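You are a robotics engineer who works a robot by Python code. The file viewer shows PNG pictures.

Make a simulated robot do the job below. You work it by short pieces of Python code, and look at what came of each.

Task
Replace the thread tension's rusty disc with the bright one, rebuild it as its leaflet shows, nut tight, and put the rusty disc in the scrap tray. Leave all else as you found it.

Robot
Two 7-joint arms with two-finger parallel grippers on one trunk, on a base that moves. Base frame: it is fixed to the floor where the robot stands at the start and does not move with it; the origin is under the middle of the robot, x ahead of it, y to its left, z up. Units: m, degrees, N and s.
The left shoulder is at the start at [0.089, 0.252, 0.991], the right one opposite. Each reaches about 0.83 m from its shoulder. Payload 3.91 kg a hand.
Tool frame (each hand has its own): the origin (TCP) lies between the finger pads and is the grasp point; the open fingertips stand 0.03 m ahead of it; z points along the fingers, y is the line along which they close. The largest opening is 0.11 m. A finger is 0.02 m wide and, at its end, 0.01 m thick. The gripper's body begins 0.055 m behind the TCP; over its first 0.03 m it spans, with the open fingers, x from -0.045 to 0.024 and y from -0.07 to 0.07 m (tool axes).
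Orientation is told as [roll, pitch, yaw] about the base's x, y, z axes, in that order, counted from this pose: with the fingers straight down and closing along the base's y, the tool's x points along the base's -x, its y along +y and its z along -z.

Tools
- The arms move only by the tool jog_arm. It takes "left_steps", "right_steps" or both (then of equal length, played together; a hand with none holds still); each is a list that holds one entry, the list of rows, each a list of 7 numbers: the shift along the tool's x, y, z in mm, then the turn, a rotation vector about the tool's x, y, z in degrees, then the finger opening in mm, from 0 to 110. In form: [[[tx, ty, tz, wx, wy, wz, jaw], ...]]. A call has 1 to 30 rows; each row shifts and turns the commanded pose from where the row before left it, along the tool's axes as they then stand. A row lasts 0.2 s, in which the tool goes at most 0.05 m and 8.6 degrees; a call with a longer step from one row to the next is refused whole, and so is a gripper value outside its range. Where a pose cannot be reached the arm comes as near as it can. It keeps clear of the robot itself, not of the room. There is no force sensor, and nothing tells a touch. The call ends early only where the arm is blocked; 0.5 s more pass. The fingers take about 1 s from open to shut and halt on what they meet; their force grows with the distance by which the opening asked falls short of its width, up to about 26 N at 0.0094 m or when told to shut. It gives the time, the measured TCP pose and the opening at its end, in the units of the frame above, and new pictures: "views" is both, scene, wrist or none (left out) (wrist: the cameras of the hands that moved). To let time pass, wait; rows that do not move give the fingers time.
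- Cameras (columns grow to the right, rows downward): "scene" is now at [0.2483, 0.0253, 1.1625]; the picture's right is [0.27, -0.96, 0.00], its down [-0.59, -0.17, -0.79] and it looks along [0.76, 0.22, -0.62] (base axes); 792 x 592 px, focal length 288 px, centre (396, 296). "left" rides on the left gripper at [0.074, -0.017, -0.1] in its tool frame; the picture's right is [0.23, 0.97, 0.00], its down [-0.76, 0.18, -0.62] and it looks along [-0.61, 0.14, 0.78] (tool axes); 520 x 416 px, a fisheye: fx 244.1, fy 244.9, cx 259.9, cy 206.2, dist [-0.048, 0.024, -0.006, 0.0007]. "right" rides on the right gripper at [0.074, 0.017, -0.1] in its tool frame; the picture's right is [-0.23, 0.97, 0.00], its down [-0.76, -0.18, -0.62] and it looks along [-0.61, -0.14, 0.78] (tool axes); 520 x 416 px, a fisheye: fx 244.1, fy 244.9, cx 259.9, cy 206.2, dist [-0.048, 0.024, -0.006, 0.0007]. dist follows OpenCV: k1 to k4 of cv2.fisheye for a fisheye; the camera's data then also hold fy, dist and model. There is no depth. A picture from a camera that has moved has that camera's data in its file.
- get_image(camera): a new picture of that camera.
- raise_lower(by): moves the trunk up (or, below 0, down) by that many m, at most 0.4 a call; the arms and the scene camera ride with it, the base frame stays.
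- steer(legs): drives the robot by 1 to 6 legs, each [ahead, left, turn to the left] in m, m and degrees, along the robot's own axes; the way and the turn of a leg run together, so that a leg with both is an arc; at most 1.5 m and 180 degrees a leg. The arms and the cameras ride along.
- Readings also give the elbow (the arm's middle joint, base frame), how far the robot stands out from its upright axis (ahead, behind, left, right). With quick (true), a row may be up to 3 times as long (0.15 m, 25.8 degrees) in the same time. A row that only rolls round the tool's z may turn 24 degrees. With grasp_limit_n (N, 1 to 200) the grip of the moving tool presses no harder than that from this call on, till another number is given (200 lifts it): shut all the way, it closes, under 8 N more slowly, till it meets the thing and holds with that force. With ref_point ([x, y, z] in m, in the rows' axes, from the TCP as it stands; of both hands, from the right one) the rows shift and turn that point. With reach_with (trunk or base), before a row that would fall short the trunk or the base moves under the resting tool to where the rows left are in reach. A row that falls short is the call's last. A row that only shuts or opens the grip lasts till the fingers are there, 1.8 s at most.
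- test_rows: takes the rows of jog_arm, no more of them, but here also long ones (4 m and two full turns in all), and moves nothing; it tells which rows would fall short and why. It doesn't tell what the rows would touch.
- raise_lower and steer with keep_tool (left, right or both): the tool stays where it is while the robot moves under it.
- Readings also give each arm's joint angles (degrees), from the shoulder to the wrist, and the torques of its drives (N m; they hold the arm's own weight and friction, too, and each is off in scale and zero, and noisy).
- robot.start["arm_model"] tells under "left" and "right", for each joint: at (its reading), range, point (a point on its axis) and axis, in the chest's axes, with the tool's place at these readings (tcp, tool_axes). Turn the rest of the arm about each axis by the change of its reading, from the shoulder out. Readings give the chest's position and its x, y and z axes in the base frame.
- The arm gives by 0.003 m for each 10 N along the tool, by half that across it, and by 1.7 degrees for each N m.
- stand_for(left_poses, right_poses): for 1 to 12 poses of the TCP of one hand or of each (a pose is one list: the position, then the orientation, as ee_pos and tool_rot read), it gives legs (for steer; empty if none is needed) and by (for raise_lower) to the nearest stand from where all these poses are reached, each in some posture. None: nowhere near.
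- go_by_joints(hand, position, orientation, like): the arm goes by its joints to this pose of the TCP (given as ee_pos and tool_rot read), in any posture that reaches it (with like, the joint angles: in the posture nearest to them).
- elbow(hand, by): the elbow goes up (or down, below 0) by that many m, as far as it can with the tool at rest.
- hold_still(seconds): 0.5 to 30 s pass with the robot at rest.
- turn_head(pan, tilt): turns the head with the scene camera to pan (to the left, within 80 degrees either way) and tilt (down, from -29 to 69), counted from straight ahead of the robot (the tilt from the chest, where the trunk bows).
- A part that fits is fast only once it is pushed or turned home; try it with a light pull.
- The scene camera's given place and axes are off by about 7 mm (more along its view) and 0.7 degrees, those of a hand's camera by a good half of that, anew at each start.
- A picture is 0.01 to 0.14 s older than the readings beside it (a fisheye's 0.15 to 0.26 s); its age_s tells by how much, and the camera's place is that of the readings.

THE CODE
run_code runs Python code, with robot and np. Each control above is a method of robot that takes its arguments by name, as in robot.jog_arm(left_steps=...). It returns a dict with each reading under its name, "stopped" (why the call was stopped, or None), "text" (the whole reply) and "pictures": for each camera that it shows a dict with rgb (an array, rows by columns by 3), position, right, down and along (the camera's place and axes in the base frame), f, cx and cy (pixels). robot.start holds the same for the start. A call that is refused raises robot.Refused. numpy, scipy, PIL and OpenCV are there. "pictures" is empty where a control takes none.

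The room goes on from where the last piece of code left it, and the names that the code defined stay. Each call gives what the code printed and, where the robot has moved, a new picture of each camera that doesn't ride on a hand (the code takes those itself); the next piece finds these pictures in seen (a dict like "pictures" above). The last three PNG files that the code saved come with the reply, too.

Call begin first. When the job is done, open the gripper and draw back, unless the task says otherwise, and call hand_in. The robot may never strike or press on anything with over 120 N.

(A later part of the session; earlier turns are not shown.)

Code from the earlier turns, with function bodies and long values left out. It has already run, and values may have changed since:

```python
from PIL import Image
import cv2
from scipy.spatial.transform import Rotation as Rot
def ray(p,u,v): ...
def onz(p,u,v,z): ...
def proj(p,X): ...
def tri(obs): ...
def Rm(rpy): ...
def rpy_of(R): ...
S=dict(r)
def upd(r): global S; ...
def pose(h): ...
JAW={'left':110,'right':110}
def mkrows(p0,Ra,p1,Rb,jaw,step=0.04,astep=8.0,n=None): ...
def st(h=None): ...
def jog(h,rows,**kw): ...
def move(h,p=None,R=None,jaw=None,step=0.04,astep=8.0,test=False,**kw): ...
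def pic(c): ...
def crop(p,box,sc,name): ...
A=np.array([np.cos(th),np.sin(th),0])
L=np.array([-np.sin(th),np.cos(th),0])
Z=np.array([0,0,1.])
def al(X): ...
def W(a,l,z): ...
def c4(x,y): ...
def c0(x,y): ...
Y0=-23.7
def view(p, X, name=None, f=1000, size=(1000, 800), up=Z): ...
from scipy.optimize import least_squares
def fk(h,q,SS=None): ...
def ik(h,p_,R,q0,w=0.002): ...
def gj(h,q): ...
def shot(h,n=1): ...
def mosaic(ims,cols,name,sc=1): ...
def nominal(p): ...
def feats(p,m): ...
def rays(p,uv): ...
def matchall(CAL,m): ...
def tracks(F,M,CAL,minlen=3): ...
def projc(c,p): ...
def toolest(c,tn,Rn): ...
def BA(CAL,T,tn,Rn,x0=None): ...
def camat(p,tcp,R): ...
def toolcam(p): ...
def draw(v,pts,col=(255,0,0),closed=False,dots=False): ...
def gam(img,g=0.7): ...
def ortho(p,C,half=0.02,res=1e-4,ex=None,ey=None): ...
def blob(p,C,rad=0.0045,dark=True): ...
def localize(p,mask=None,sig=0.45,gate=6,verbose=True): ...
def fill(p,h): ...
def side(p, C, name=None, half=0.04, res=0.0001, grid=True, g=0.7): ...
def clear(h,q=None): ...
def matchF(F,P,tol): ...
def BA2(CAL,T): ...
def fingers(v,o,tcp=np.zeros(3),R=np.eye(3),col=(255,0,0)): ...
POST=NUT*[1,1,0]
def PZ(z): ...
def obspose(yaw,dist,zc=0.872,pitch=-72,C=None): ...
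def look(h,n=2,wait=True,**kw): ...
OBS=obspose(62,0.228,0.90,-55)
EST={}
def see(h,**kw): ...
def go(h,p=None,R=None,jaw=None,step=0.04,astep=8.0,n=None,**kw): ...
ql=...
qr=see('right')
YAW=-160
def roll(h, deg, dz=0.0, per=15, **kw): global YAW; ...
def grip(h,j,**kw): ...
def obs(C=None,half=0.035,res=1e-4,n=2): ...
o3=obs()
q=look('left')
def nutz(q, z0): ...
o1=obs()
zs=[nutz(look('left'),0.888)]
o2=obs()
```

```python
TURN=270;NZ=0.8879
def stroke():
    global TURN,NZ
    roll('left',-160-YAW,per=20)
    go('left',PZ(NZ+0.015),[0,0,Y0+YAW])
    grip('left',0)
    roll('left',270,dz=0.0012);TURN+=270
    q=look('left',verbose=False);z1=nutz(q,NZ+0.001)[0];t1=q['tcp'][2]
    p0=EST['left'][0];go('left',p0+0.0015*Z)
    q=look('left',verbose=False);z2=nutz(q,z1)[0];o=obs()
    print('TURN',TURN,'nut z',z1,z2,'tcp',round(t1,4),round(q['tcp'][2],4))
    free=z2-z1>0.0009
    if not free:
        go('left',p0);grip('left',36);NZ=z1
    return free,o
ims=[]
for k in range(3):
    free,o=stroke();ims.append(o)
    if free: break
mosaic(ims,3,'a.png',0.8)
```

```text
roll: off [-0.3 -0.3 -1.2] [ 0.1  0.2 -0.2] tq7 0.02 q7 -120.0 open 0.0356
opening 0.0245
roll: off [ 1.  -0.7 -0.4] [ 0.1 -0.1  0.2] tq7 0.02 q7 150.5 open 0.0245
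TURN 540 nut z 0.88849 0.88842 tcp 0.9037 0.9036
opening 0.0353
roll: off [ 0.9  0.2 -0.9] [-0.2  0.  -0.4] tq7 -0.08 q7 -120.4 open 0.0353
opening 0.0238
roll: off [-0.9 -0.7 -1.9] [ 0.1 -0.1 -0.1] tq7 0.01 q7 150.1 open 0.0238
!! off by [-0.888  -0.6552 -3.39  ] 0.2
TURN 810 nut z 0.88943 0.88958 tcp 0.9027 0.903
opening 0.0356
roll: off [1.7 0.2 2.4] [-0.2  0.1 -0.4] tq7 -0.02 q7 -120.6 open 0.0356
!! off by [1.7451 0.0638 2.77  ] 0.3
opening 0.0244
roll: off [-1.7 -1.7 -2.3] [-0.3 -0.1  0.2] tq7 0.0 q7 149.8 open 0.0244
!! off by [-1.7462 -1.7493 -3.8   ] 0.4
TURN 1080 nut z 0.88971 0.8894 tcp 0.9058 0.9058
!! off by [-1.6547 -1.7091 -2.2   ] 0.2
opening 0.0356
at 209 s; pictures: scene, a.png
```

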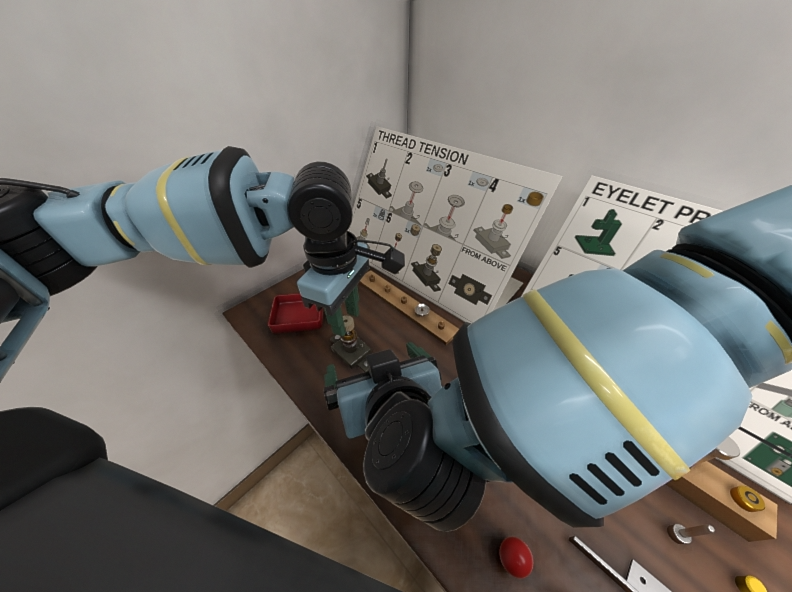

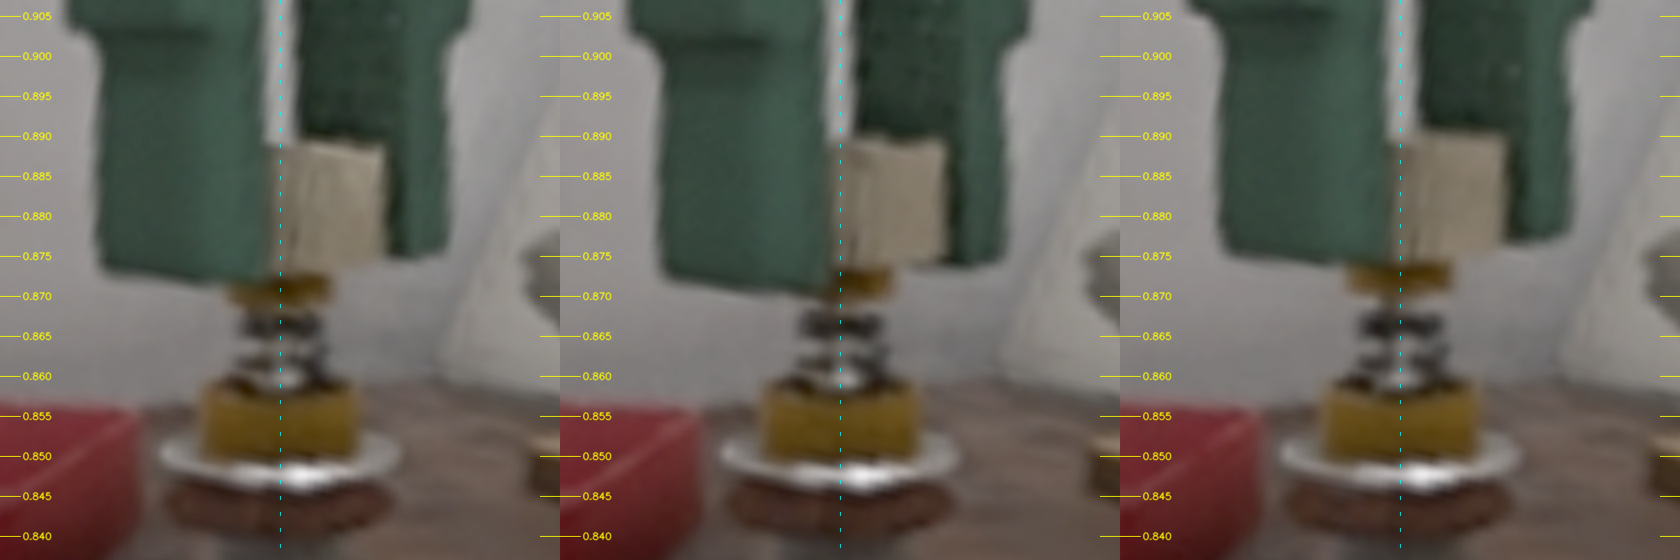

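```python
def go(h,p=None,R=None,jaw=None,step=0.04,astep=8.0,n=None,**kw):
    p0,Ra=EST[h]
    p=p0 if p is None else np.array(p,float)
    R=Ra if R is None else (Rm(R) if np.ndim(R)==1 else R)
    if jaw is not None: JAW[h]=jaw
    r=jog(h,mkrows(p0,Ra,p,R,JAW[h],step,astep,n),**kw)
    EST[h]=(p,R)
    pm,Rmm=pose(h);d=np.linalg.norm(pm-p);da=np.degrees(Rot.from_matrix(Rmm.T@R).magnitude())
    if d>0.003 or da>1.0: print('!! off by',(al(pm-p)*1000).round(1),round(da,1))
    if r['stopped'] or d>0.008: EST[h]=(pm,Rmm);print('EST reset')
    return r
def stroke():
    global TURN,NZ
    roll('left',-70-YAW,per=20)
    q=see('left',verbose=False);print('pre',al(q['tcp']),rpy_of(q['R']).round(2),nutz(q,NZ))
    go('left',PZ(NZ+0.015),[0,0,Y0+YAW])
    roll('left',-160-YAW,per=20)
    grip('left',0)
    roll('left',270,dz=0.0009);TURN+=270
    q=look('left',verbose=False);z1=nutz(q,NZ+0.001)[0];t1=q['tcp'][2]
    p0=EST['left'][0];go('left',p0+0.002*Z)
    q=look('left',verbose=False);z2=nutz(q,z1)[0];o=obs()
    print('TURN',TURN,'nut z',z1,z2,'tcp',round(t1,4),round(q['tcp'][2],4))
    free=z2-z1>0.0011
    if not free:
        go('left',p0);grip('left',36);NZ=z1
    return free,o
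NZ=0.8897;ims=[]
for k in range(2):
    free,o=stroke();ims.append(o)
    if free: break
mosaic(ims,2,'a.png',0.8)
```

```text
roll: off [1.7 3.6 2.5] [ 0.3  0.2 -0.2] tq7 0.02 q7 -31.1 open 0.0356
pre [0.8644 0.664  0.9089] [ -0.45  -0.03 -93.96] (np.float64(0.88986), array([0.19, 0.12]))
roll: off [1.1 0.3 0.4] [ 0.1 -0.   0. ] tq7 0.01 q7 -119.7 open 0.0356
opening 0.0237
roll: off [ 0.3 -0.6 -0.2] [-0.1 -0.1  0. ] tq7 0.01 q7 150.4 open 0.0236
TURN 1350 nut z 0.8912 0.89087 tcp 0.9054 0.9053
opening 0.0356
roll: off [ 0.5  0.7 -0. ] [-0.2 -0.2 -0.1] tq7 0.01 q7 -29.8 open 0.0356
pre [0.8617 0.6616 0.9048] [  0.19  -0.21 -93.65] (np.float64(0.89094), array([0.16, 0.11]))
roll: off [ 1.2 -0.3  0.2] [-0.  -0.2 -0.4] tq7 -0.07 q7 -119.9 open 0.0356
opening 0.0245
roll: off [ 0.8 -0.3 -0.5] [ 0.1 -0.   0.1] tq7 0.0 q7 150.4 open 0.0245
TURN 1620 nut z 0.8908 0.89412 tcp 0.9066 0.9095
at 239 s; pictures: scene, a.png
```

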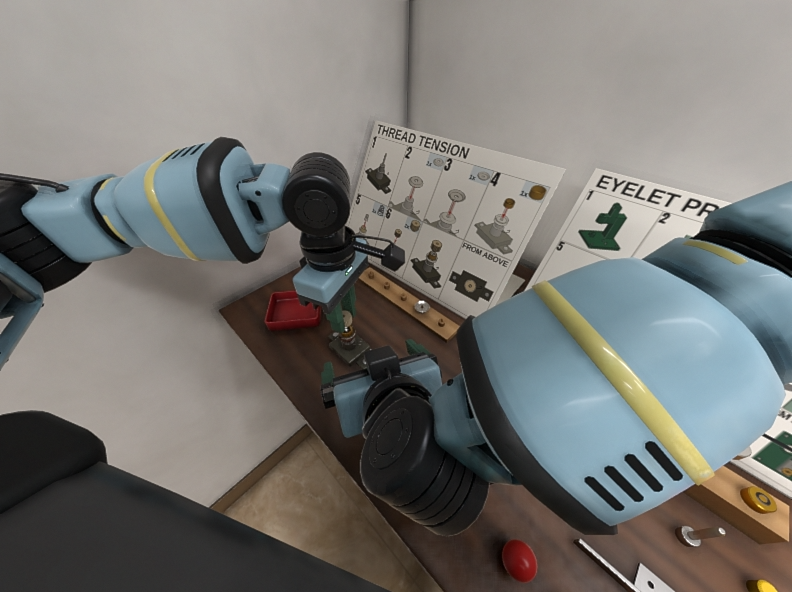

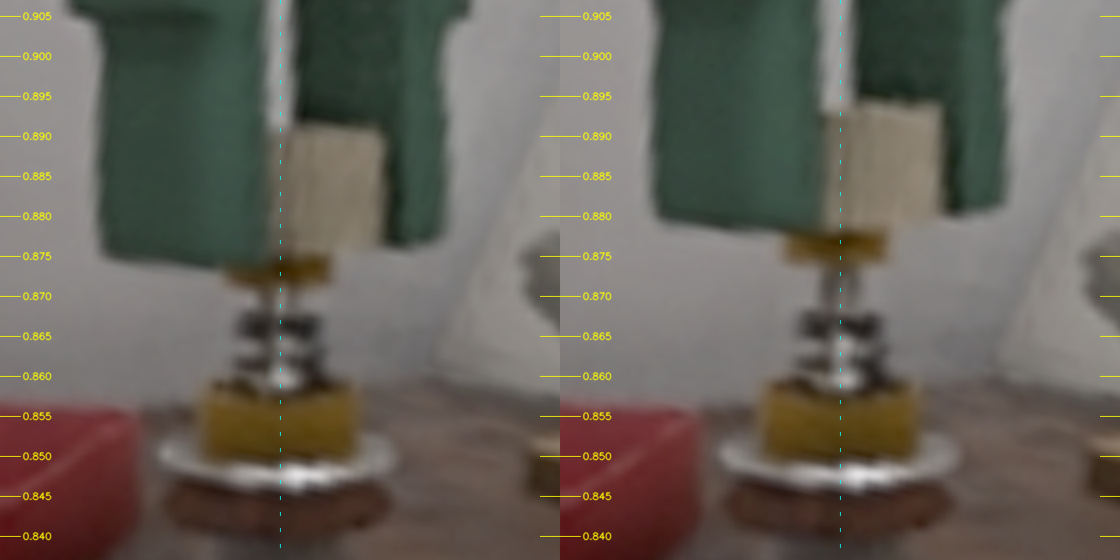

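```python
p0=EST['left'][0]
go('left',p0+0.006*Z,step=0.002)
go('left',p0+0.030*Z,step=0.006)
o1=obs(PZ(0.885),half=0.045)
roll('left',-110,per=15)
ql=see('left');print(nutz(ql,0.924))
o2=obs(PZ(0.885),half=0.045)
mosaic([o1,o2],2,'a.png',0.9)
v=view(ql,PZ(0.885),f=1600,size=(800,800),up=A);Image.fromarray(gam(v['rgb'])).save('b.png')
```

```text
roll: off [-0.2 -0.8 -0.7] [ 0.1 -0.1 -0.2] tq7 0.02 q7 40.4 open 0.0245
loc n 24 / 35 corr [-0.15  0.15  0.19  0.05  0.   -0.02] sd [0.15 0.17 0.18] tcp [0.8616 0.6617 0.938 ] [  0.12   0.1  -23.71]
(np.float64(0.92283), array([ 0.04, -0.15]))
at 246 s; pictures: scene, a.png, b.png
```

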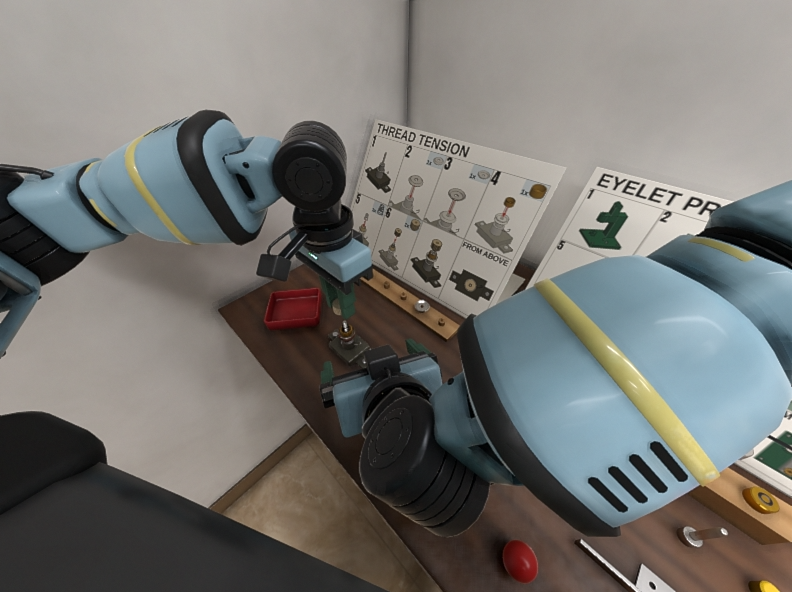

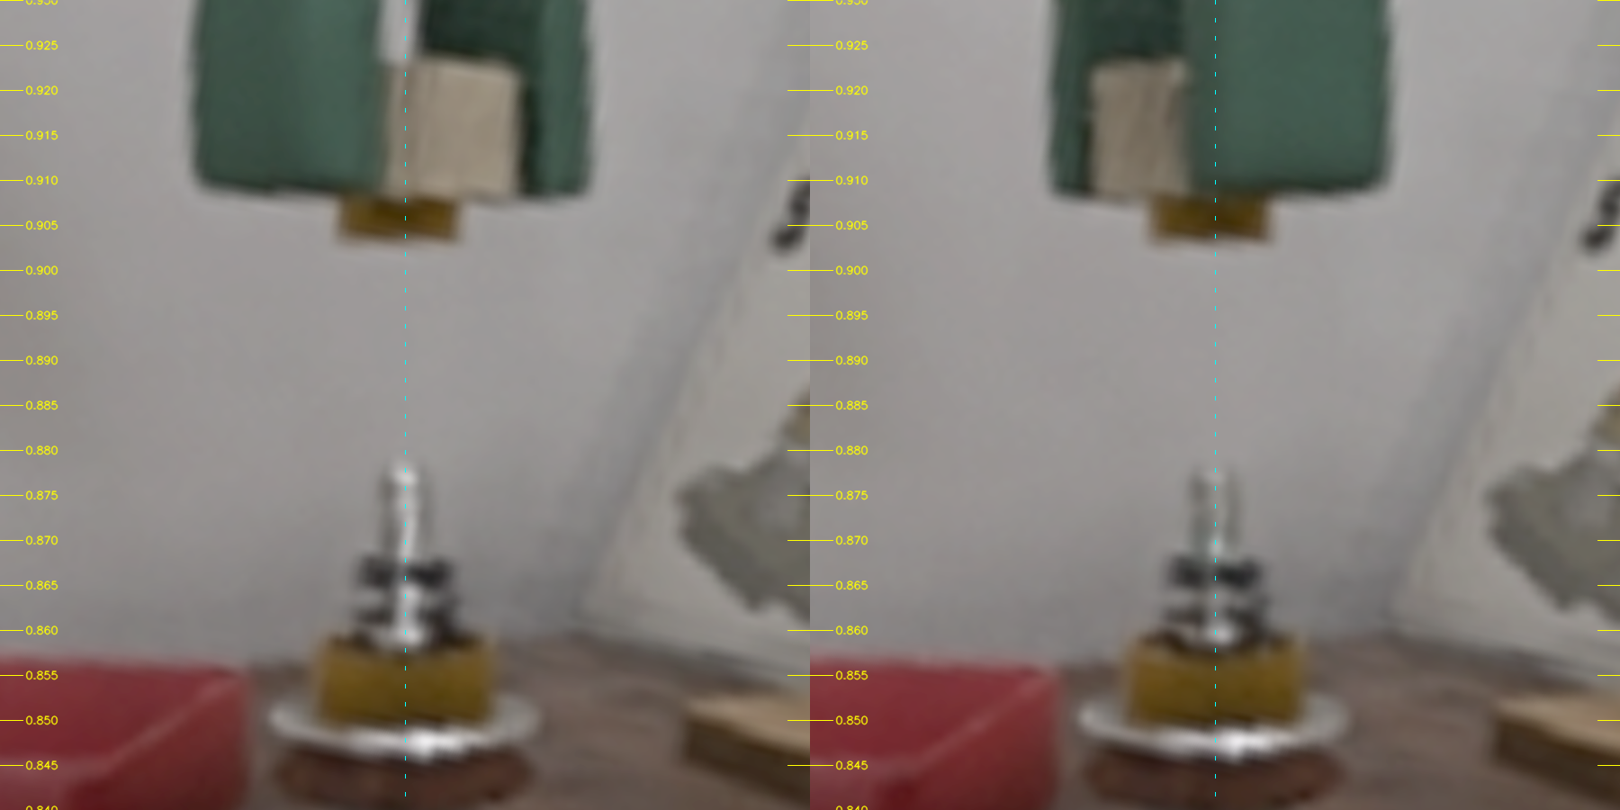

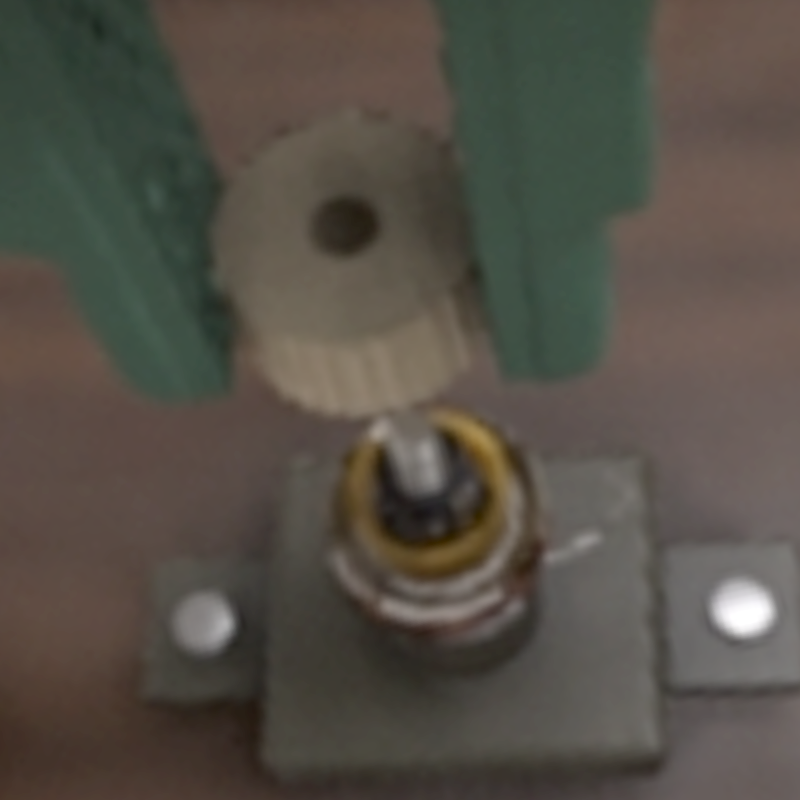

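```python
def inhand(q,X): return q['R'].T@(X-q['tcp'])
NUT_UV=blob(ql,PZ(0.92283));NUT_IH=inhand(ql,PZ(0.92283));print(NUT_UV,NUT_IH)
SPOT={'nut':W(0.955,0.745,0),'spring':W(0.955,0.695,0),'cup':W(0.955,0.645,0)};TZ=0.802
go('left',SPOT['nut']+0.94*Z,[0,0,Y0]);go('left',SPOT['nut']+0.86*Z,step=0.03)
ql=see('left');print(clear('left'))
go('left',SPOT['nut']+(TZ+0.0347+0.003)*Z,step=0.01)
ql=see('left')
o1=obs(SPOT['nut']+0.82*Z,half=0.04);Image.fromarray(o1).save('a.png')
Image.fromarray(ql['rgb']).save('left.png')
```

```text
[263.7121 182.5811] [-0.0001 -0.0001  0.0152]
loc n 8 / 20 corr [-0.44  0.03 -0.21 -0.06 -0.01  0.01] sd [0.13 0.17 0.2 ] tcp [0.9544 0.7442 0.8596] [  0.02  -0.   -23.68]
press 0.314 wall 0.163
loc n 3 / 9 corr [-0.49  0.3  -0.19  0.02  0.01  0.06] sd [0.16 0.2  0.27] tcp [0.9554 0.7452 0.8401] [  0.08   0.07 -23.68]
at 250 s; pictures: scene, a.png, left.png
```

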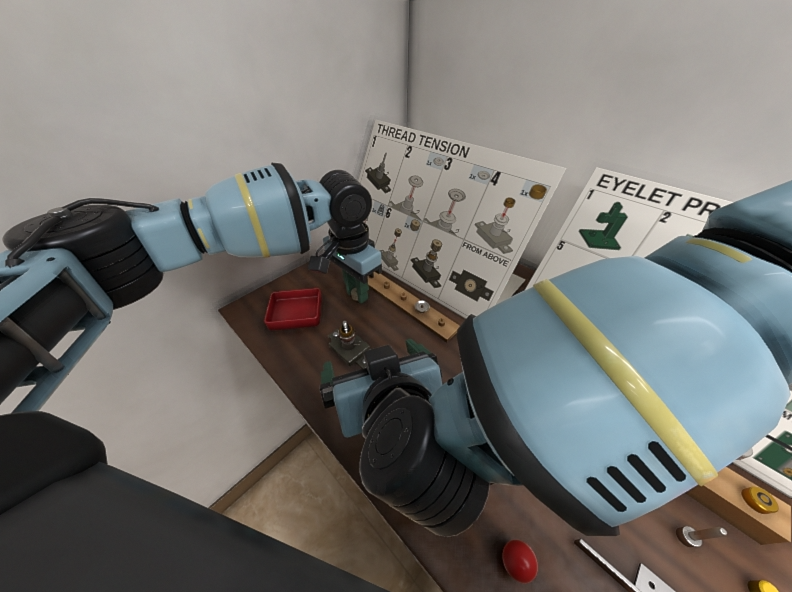

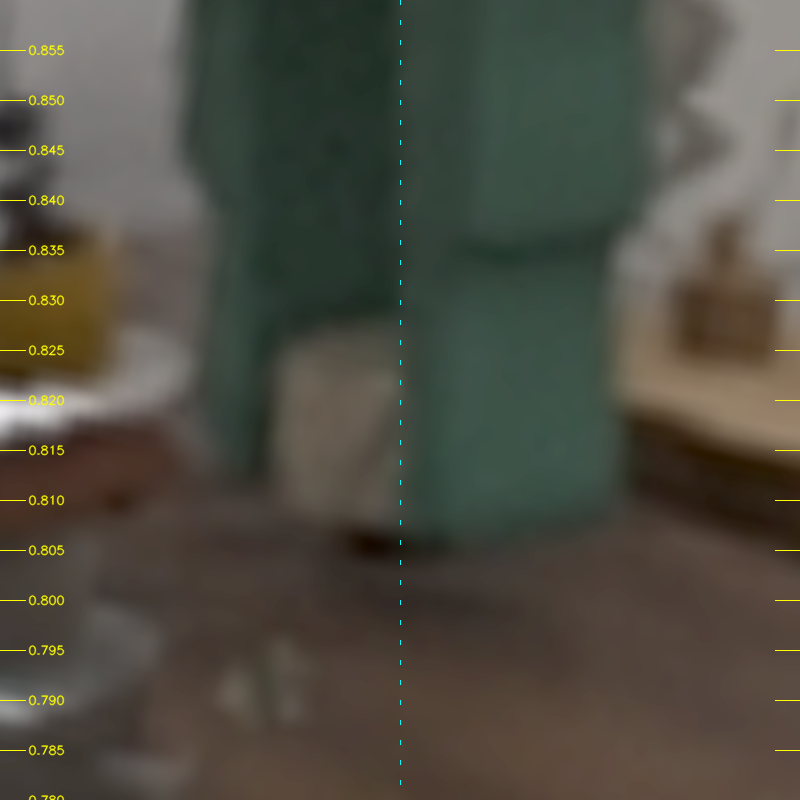

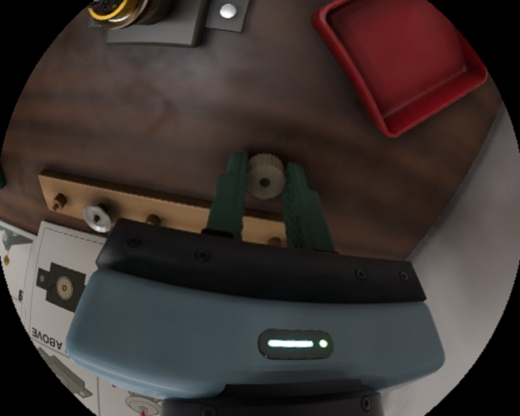

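```python
def bgmask(p):
    mask=np.zeros((416,520),np.uint8);cv2.circle(mask,(260,206),238,255,-1);mask[:6]=0
    tc=toolcam(p);o=p.get('open',0.11)/2
    P_=[(x,sg*(o+y),z) for sg in(1,-1) for x in(-.02,.02) for y,z in((0,.04),(.016,.04),(.024,0),(0,-.055),(.03,-.055))]
    cv2.fillConvexPoly(mask,cv2.convexHull(proj(tc,np.array(P_)).astype(np.int32)),0)
    P_=[(0.029,y,-.048) for y in np.linspace(-.08,.08,15)];e=proj(tc,np.array(P_));e=e[np.argsort(e[:,0])]
    cv2.fillPoly(mask,[np.r_[e,[[520,280],[520,416],[0,416],[0,280]]].astype(np.int32)],0)
    return mask
def rel(q1,q2,zp=0.81):
    g1,g2=[cv2.cvtColor(gam(q['rgb']),cv2.COLOR_RGB2GRAY) for q in(q1,q2)]
    p1=cv2.goodFeaturesToTrack(g1,150,0.02,5,mask=bgmask(q1));p2,s,_=cv2.calcOpticalFlowPyrLK(g1,g2,p1,None,winSize=(13,13),maxLevel=2)
    p1=p1[s[:,0]>0,0];p2=p2[s[:,0]>0,0];X=np.array([onz(q1,u,v,zp) for u,v in p1.astype(float)])
    k=np.array([0.74<al(x)[0]<1.08 and 0.45<al(x)[1]<0.94 for x in X]);X=X[k];p2=p2[k]
    r=least_squares(lambda x:(proj(q1,X-x*1e-3)-p2).ravel(),np.zeros(3),loss='cauchy',f_scale=0.15)
    return al(r.x).round(2)
def raw(h,n=2):
    upd(robot.hold_still(seconds=0.5));q=shot(h,n);q['open']=S[h+'_opening'];return camat(q,*EST[h])
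def touchdown(h,steps,dz=0.001,stop=True):
    q0=raw(h);lag=0
    for i in range(steps):
        go(h,EST[h][0]-dz*Z);q=raw(h);d=rel(q0,q);lag+=dz*1000+d[2];print('z',round(EST[h][0][2],4),'moved',d,'lag',round(lag,2));q0=q
        if stop and -d[2]<0.45*dz*1000 and lag>0.5*dz*1000: return True
    return False
print(touchdown('left',6))
```

```text
z 0.8391 moved [-0.05  0.06 -1.25] lag -0.25
z 0.8381 moved [-0.26 -0.15 -1.04] lag -0.29
z 0.8371 moved [ 0.    0.08 -1.14] lag -0.43
z 0.8361 moved [ 0.03 -0.05 -1.23] lag -0.66
z 0.8351 moved [-0.05  0.08 -1.36] lag -1.02
z 0.8341 moved [ 0.03 -0.04 -0.51] lag -0.53
False
at 257 s; pictures: scene
```

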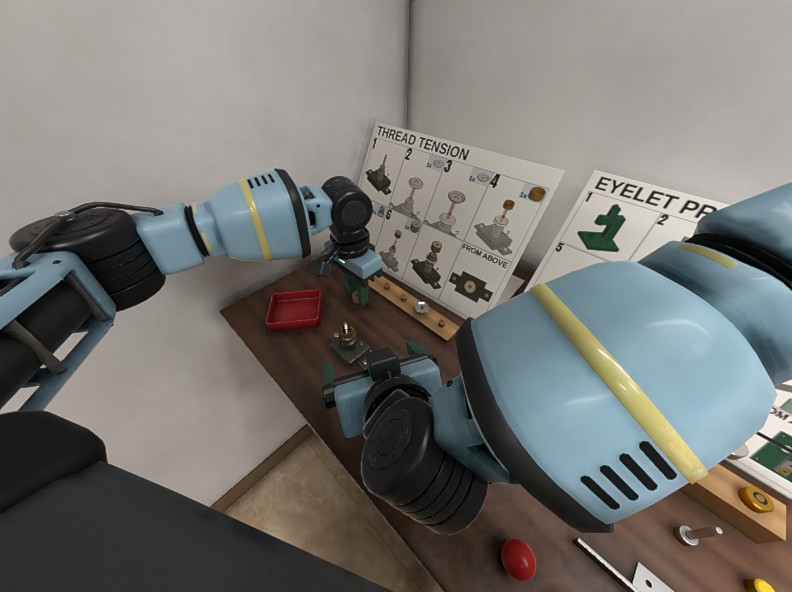

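```python
t=touchdown('left',2,0.0006);print(t,S['left_ee_pos'])
if t:
    go('left',EST['left'][0]+0.0007*Z)
    q=raw('left');print(blob(q,q['tcp']+q['R']@NUT_IH)-NUT_UV)
    PARK={'nut':(EST['left'][0].copy(),EST['left'][1].copy())}
    jog('left',[[0,0,0,0,0,0,j] for j in (24,26,29,33,38)]);JAW['left']=38
    q=raw('left');print(blob(q,q['tcp']+q['R']@NUT_IH)-NUT_UV);PARK['nut_q']=q
    go('left',EST['left'][0]+0.03*Z,step=0.01);go('left',SPOT['nut']+0.935*Z)
    q=see('left');Image.fromarray(q['rgb']).save('left.png')
```

```text
z 0.8335 moved [ 0.02 -0.05  0.09] lag 0.69
True [1.1748, 0.2982, 0.8349]
[ 0.3045 -0.142 ]
[ 0.6817 -0.3759]
loc n 49 / 73 corr [-0.32 -0.94  0.05 -0.02  0.02 -0.01] sd [0.19 0.16 0.2 ] tcp [0.9554 0.7447 0.9355] [  0.05   0.13 -23.73]
at 264 s; pictures: scene, left.png
```

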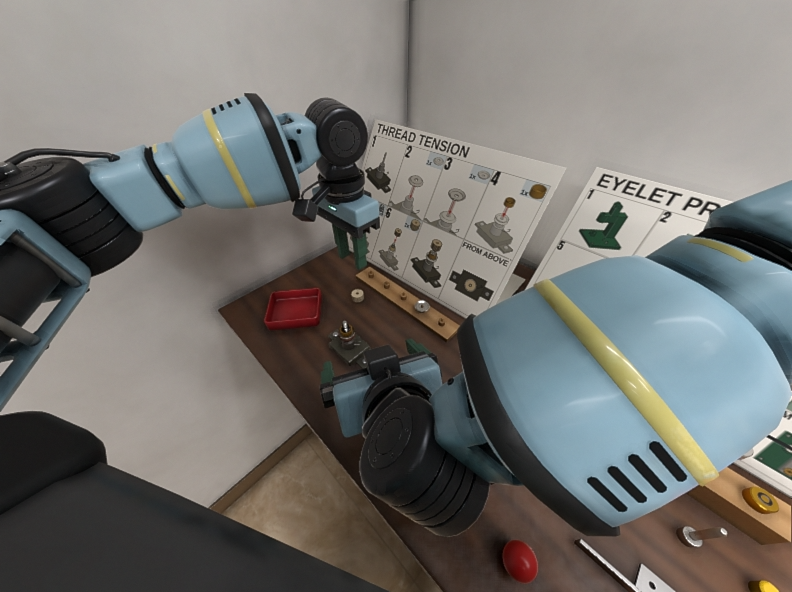

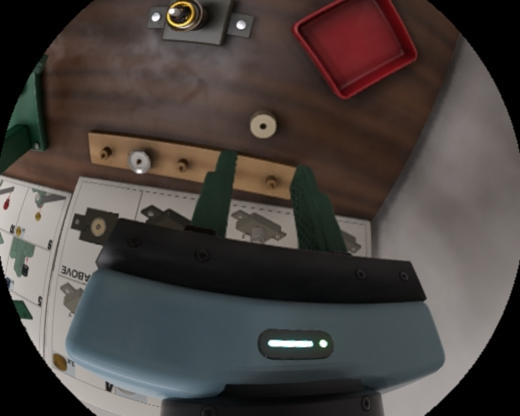

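```python
TZ=0.800
go('left',PZ(0.935),[0,0,Y0+55],jaw=24);see('left')
go('left',PZ(0.915),[0,0,Y0+55]);ql=see('left')
go('left',PZ(0.8902),[0,0,Y0+55],step=0.01);o1=obs(PZ(0.865),half=0.03);ql=look('left')
v=view(ql,PZ(0.862),f=2400,size=(600,600),up=-ql['R'][:,0])
mosaic([o1,gam(v['rgb'])],2,'a.png',1.3)
```

```text
loc n 88 / 115 corr [-0.43  0.59 -0.3   0.05  0.05  0.07] sd [0.15 0.15 0.2 ] tcp [0.8612 0.6615 0.9351] [-0.11 -0.32 31.01]
loc n 60 / 77 corr [ 0.81 -0.12  0.13 -0.02 -0.02  0.04] sd [0.15 0.15 0.22] tcp [0.8616 0.6619 0.9143] [-0.03  0.14 31.47]
loc n 30 / 45 corr [-0.22 -0.16  0.03 -0.04 -0.    0.06] sd [0.21 0.19 0.24] tcp [0.8626 0.6625 0.8903] [-0.02  0.19 31.45]
at 269 s; pictures: scene, a.png
```

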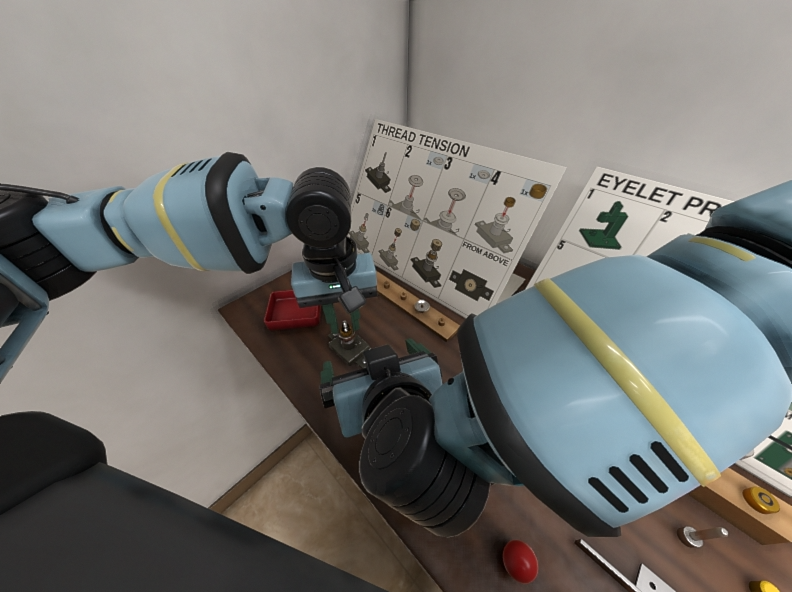

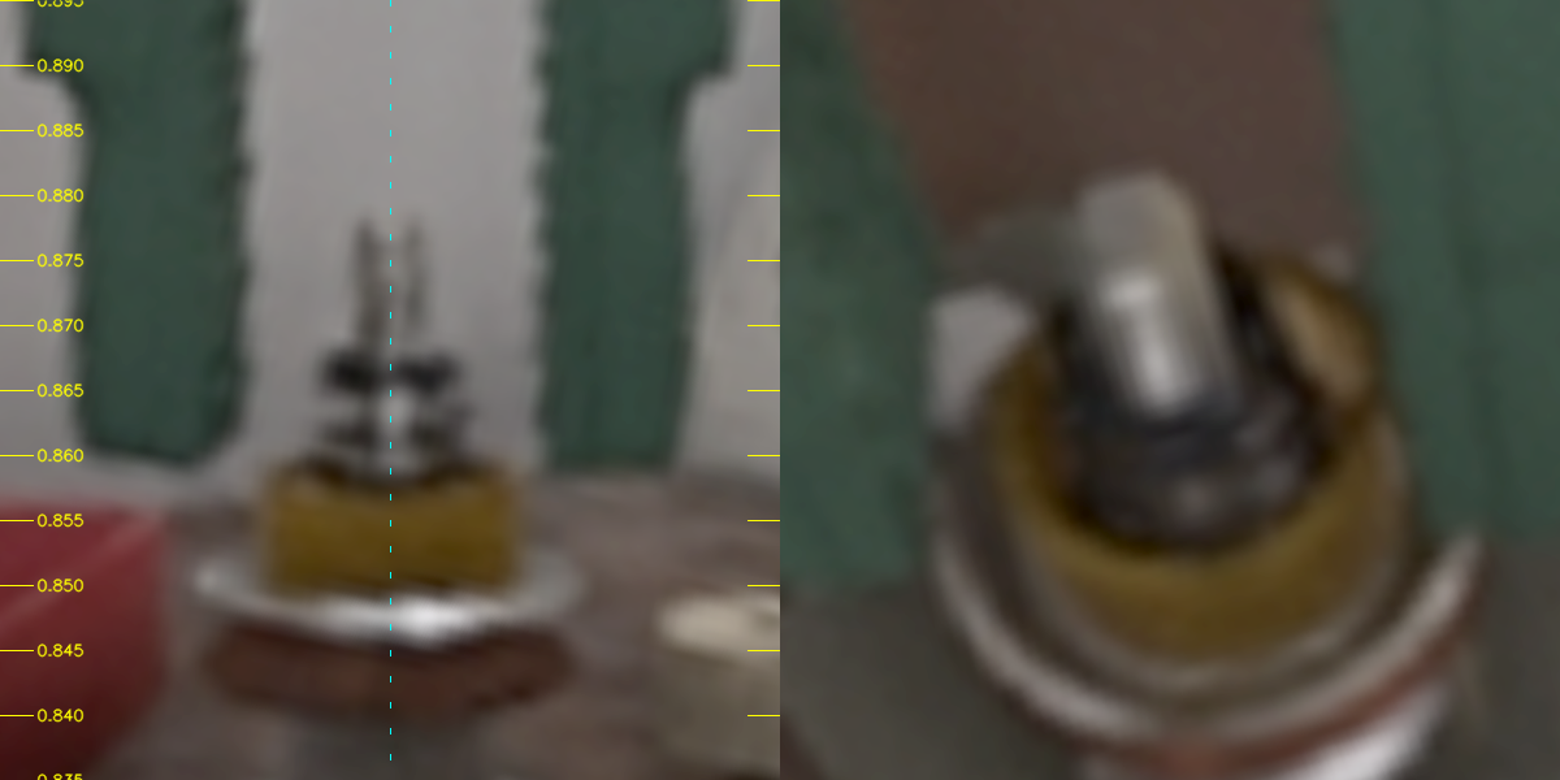

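```python
def circ(C,r,n=48,ex=None,ey=None):
    ex=A if ex is None else ex;ey=L if ey is None else ey
    t=np.linspace(0,2*np.pi,n,endpoint=False);return np.array(C)+r*(np.cos(t)[:,None]*ex+np.sin(t)[:,None]*ey)
def lview(q,C,circs=(),f=2400,size=(600,600)):
    v=view(q,C,f=f,size=size,up=-q['R'][:,0]);v['rgb']=gam(v['rgb']).copy()
    for c,r in circs:
        for u in proj(v,circ(c,r,24 if r>0.004 else 10)): cv2.circle(v['rgb'],tuple(int(x) for x in np.round(u*8)),10,(255,0,0),-1,cv2.LINE_AA,3)
    return v['rgb']
a0=lview(ql,PZ(0.862),[(PZ(0.8775),0.0025),(PZ(0.8585),0.010),(PZ(0.850),0.015)])
EST['left']=((EST['left'][0]+2*ql['tcp'])/3,ql['R'])
go('left',PZ(0.8900),[0,0,Y0+55])
grip('left',0,grasp_limit_n=12);o1=obs(PZ(0.865),half=0.03);q1=look('left')
go('left',PZ(0.896),step=0.002);o2=obs(PZ(0.865),half=0.03)
mosaic([a0,o1,o2],3,'a.png',0.9);print(S['left_opening'])
```

```text
opening 0.0123
loc n 34 / 53 corr [-0.21 -0.23 -0.3   0.01  0.01 -0.03] sd [0.14 0.13 0.22] tcp [0.8613 0.6617 0.8906] [-0.14 -0.37 30.93]
0.0122
at 274 s; pictures: scene, a.png
```

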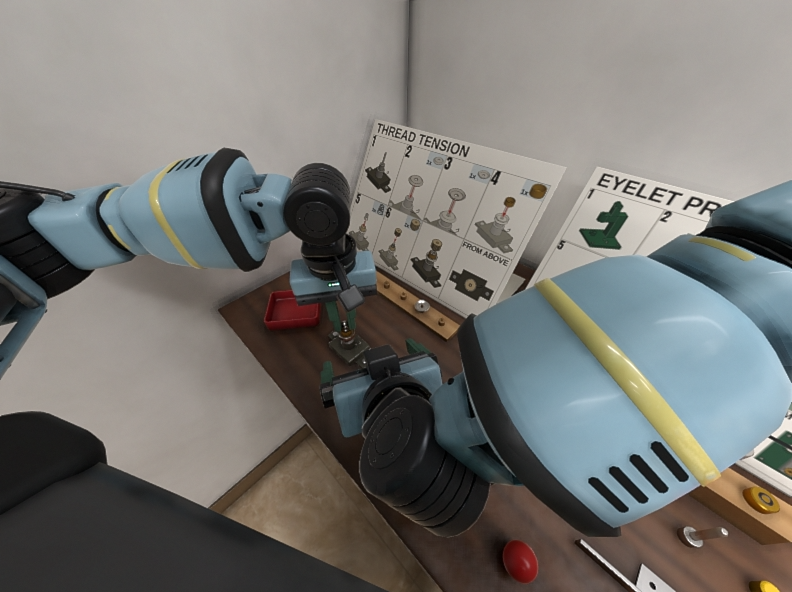

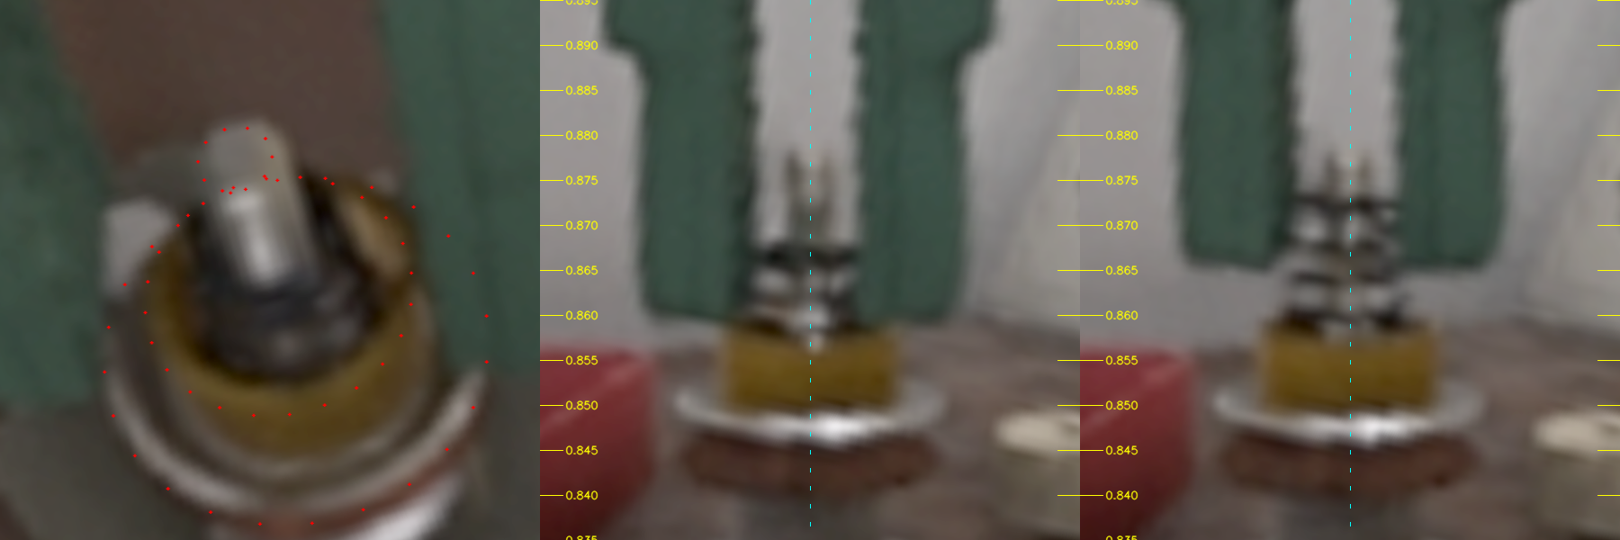

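```python
SPR_GRIP_Z=0.8903
go('left',PZ(0.927),step=0.004);o1=obs(PZ(0.885),half=0.03);ql=see('left');PARK['spring_q0']=ql
a0=lview(ql,PZ(0.895),[(PZ(0.8675+0.0367),0.005)])
roll('left',-55);o2=obs(PZ(0.885),half=0.03)
mosaic([a0,o1,o2],3,'a.png',0.9);print(S['left_opening'])
```

```text
loc n 76 / 89 corr [-0.3  -0.41 -0.17  0.05  0.04 -0.03] sd [0.17 0.16 0.22] tcp [0.8617 0.6612 0.9273] [-0.09 -0.34 30.96]
roll: off [-0.8  1.5  0. ] [0.1 0.3 0.1] tq7 0.0 q7 40.6 open 0.0122
0.0122
at 278 s; pictures: scene, a.png
```

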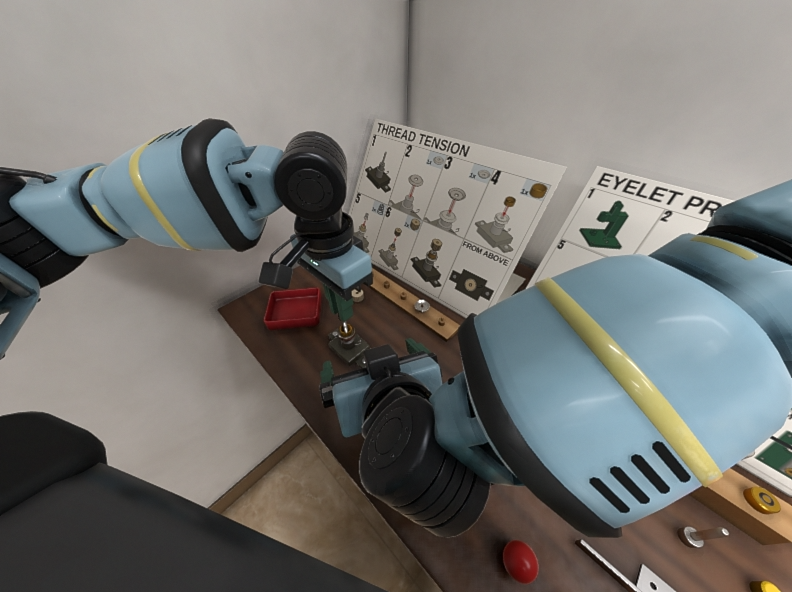

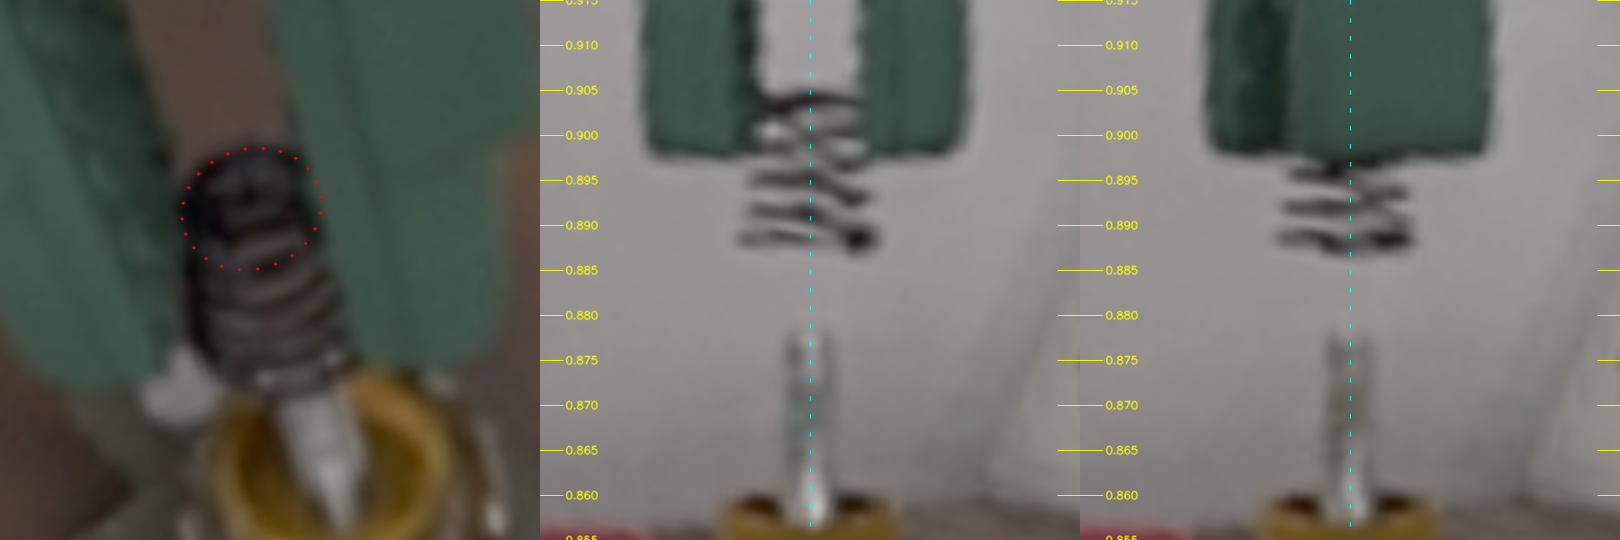

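```python
def setdown(name,off,w):
    go('left',SPOT[name]+0.935*Z,[0,0,Y0]);see('left')
    go('left',SPOT[name]+0.90*Z,[0,0,Y0]);see('left')
    go('left',SPOT[name]+(TZ+off+0.010)*Z,[0,0,Y0],step=0.02)
    go('left',SPOT[name]+(TZ+off+0.0014)*Z,step=0.004)
    t=touchdown('left',5,0.0007);print('touch',t,S['left_ee_pos'])
    if not t: return
    go('left',EST['left'][0]+0.0005*Z)
    q0=raw('left');PARK[name]=(EST['left'][0].copy(),EST['left'][1].copy())
    o=S['left_opening']*1000
    jog('left',[[0,0,0,0,0,0,j] for j in (o,o+2,o+4,o+7,w)]);JAW['left']=w
    q=raw('left');PARK[name+'_q']=q
    C=q['tcp']-0.03*Z;ims=[lview(q0,C),lview(q,C)]
    go('left',EST['left'][0]+0.03*Z,step=0.01);go('left',SPOT[name]+0.935*Z)
    q=see('left');ims.append(lview(q,C));mosaic(ims,3,'a.png',0.8)
setdown('spring',0.040,26)
```

```text
loc n 51 / 84 corr [ 0.63  0.11  0.48  0.03 -0.02 -0.02] sd [0.16 0.13 0.16] tcp [0.9538 0.6958 0.9351] [  0.06   0.04 -23.82]
loc n 37 / 60 corr [-0.72  0.15 -0.15 -0.01  0.02  0.02] sd [0.13 0.12 0.15] tcp [0.9555 0.6948 0.8999] [  0.01   0.1  -23.33]
z 0.8407 moved [ 0.04 -0.08 -1.05] lag -0.35
z 0.84 moved [-0.06  0.01 -0.45] lag -0.1
z 0.8393 moved [ 0.02 -0.02 -0.  ] lag 0.6
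touch True [1.1539, 0.2527, 0.84]
loc n 64 / 93 corr [-0.75  0.16 -0.24  0.02  0.04  0.02] sd [0.15 0.11 0.14] tcp [0.9559 0.6954 0.9355] [ -0.4   -0.06 -23.79]
at 292 s; pictures: scene, a.png
```

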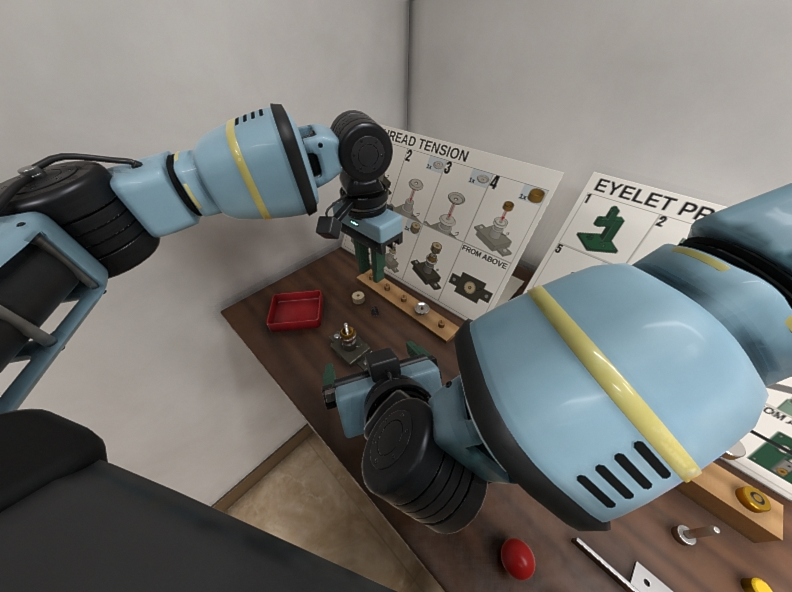

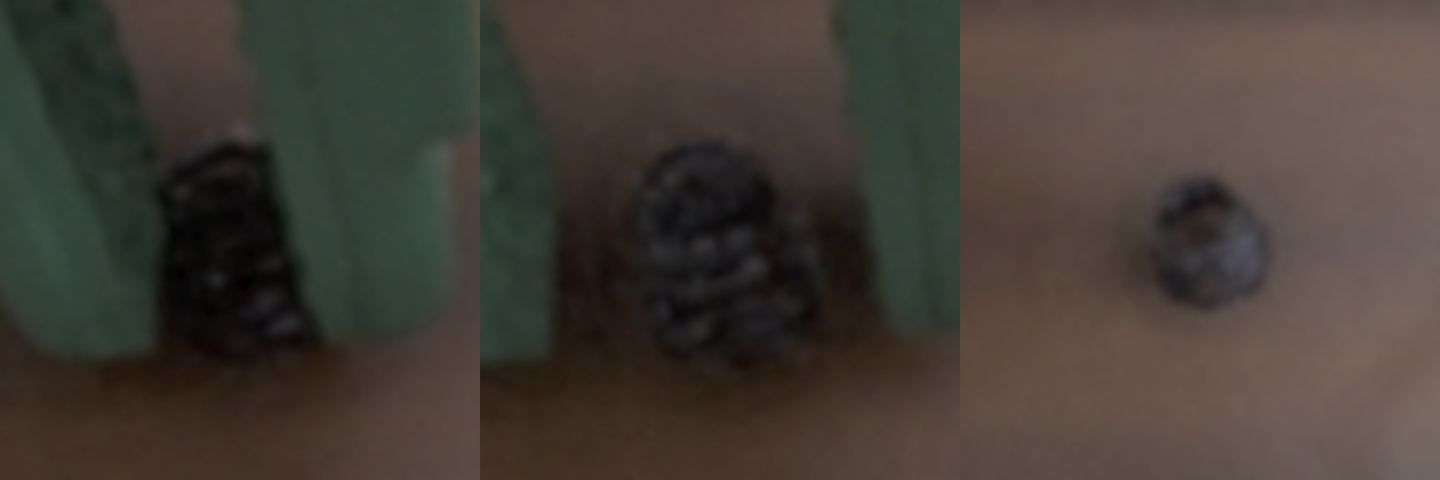

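```python
def topost(z,jaw,yaw=55):
    go('left',PZ(0.935),[0,0,Y0+yaw],jaw=jaw);see('left')
    go('left',PZ(0.915),[0,0,Y0+yaw]);see('left')
    go('left',PZ(z+0.004),[0,0,Y0+yaw],step=0.01);q=look('left')
    EST['left']=((EST['left'][0]+2*q['tcp'])/3,Rot.from_matrix([q['R'],EST['left'][1]]).mean().as_matrix())
    go('left',PZ(z),[0,0,Y0+yaw],step=0.002);return look('left')
ql=topost(0.8822,30);o1=obs(PZ(0.86),half=0.03)
a0=lview(ql,PZ(0.862),[(PZ(0.8775),0.0025),(PZ(0.8585),0.010),(PZ(0.850),0.015)])
grip('left',0,grasp_limit_n=12);o2=obs(PZ(0.86),half=0.03)
mosaic([a0,o1,o2],3,'a.png',0.9)
```

```text
loc n 91 / 113 corr [-0.18  0.54 -0.22  0.08  0.    0.01] sd [0.16 0.16 0.2 ] tcp [0.8611 0.6609 0.9339] [ 0.1  -0.32 31.15]
loc n 59 / 75 corr [-0.33  0.07  0.47  0.   -0.02 -0.01] sd [0.15 0.14 0.2 ] tcp [0.8616 0.6618 0.915 ] [ 0.26  0.16 31.63]
loc n 29 / 40 corr [-0.32  0.21  0.6  -0.03 -0.04 -0.  ] sd [0.2  0.15 0.25] tcp [0.8617 0.6614 0.8858] [-0.3  -0.22 31.07]
loc n 25 / 37 corr [ 0.35 -0.36  0.17 -0.   -0.    0.  ] sd [0.16 0.14 0.24] tcp [0.8616 0.6617 0.8822] [-0.25 -0.17 31.01]
opening 0.0196
at 300 s; pictures: scene, a.png
```

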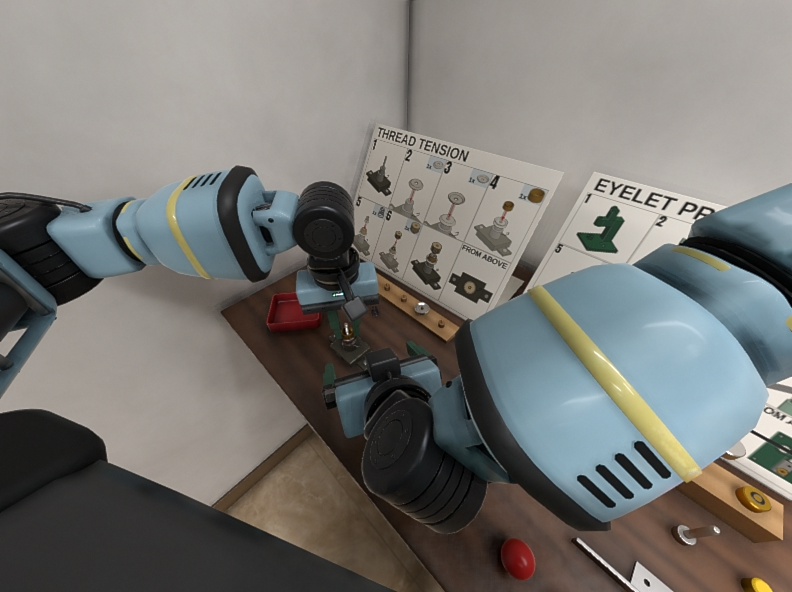

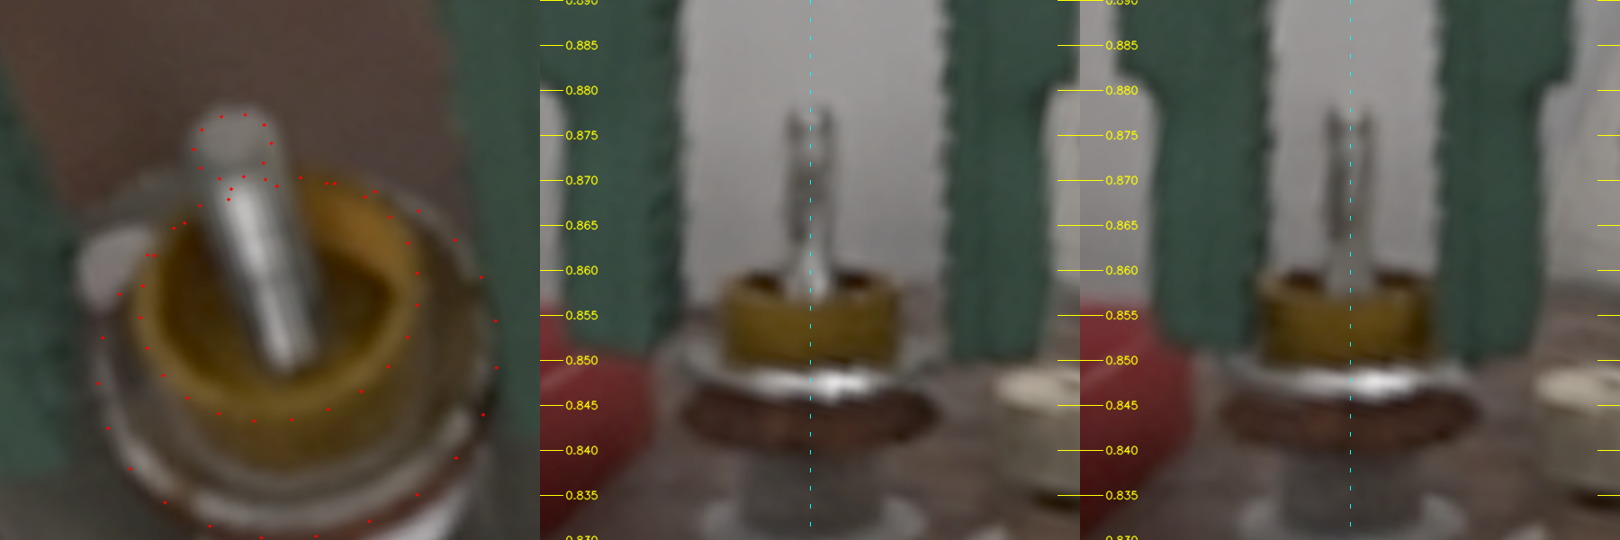

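```python
go('left',PZ(0.888),step=0.002);o1=obs(PZ(0.865),half=0.03)
go('left',PZ(0.922),step=0.003);o2=obs(PZ(0.875),half=0.03);ql=see('left');PARK['cup_q0']=ql
a0=lview(ql,PZ(0.892),[(PZ(0.8585+0.0398),0.010)])
mosaic([a0,o1,o2],3,'a.png',0.9);print(S['left_opening'])
```

```text
loc n 75 / 92 corr [ 0.03 -0.   -0.2   0.01 -0.02 -0.  ] sd [0.17 0.16 0.24] tcp [0.8629 0.6622 0.9217] [ 0.15  0.12 31.08]
0.0196
at 306 s; pictures: scene, a.png
```

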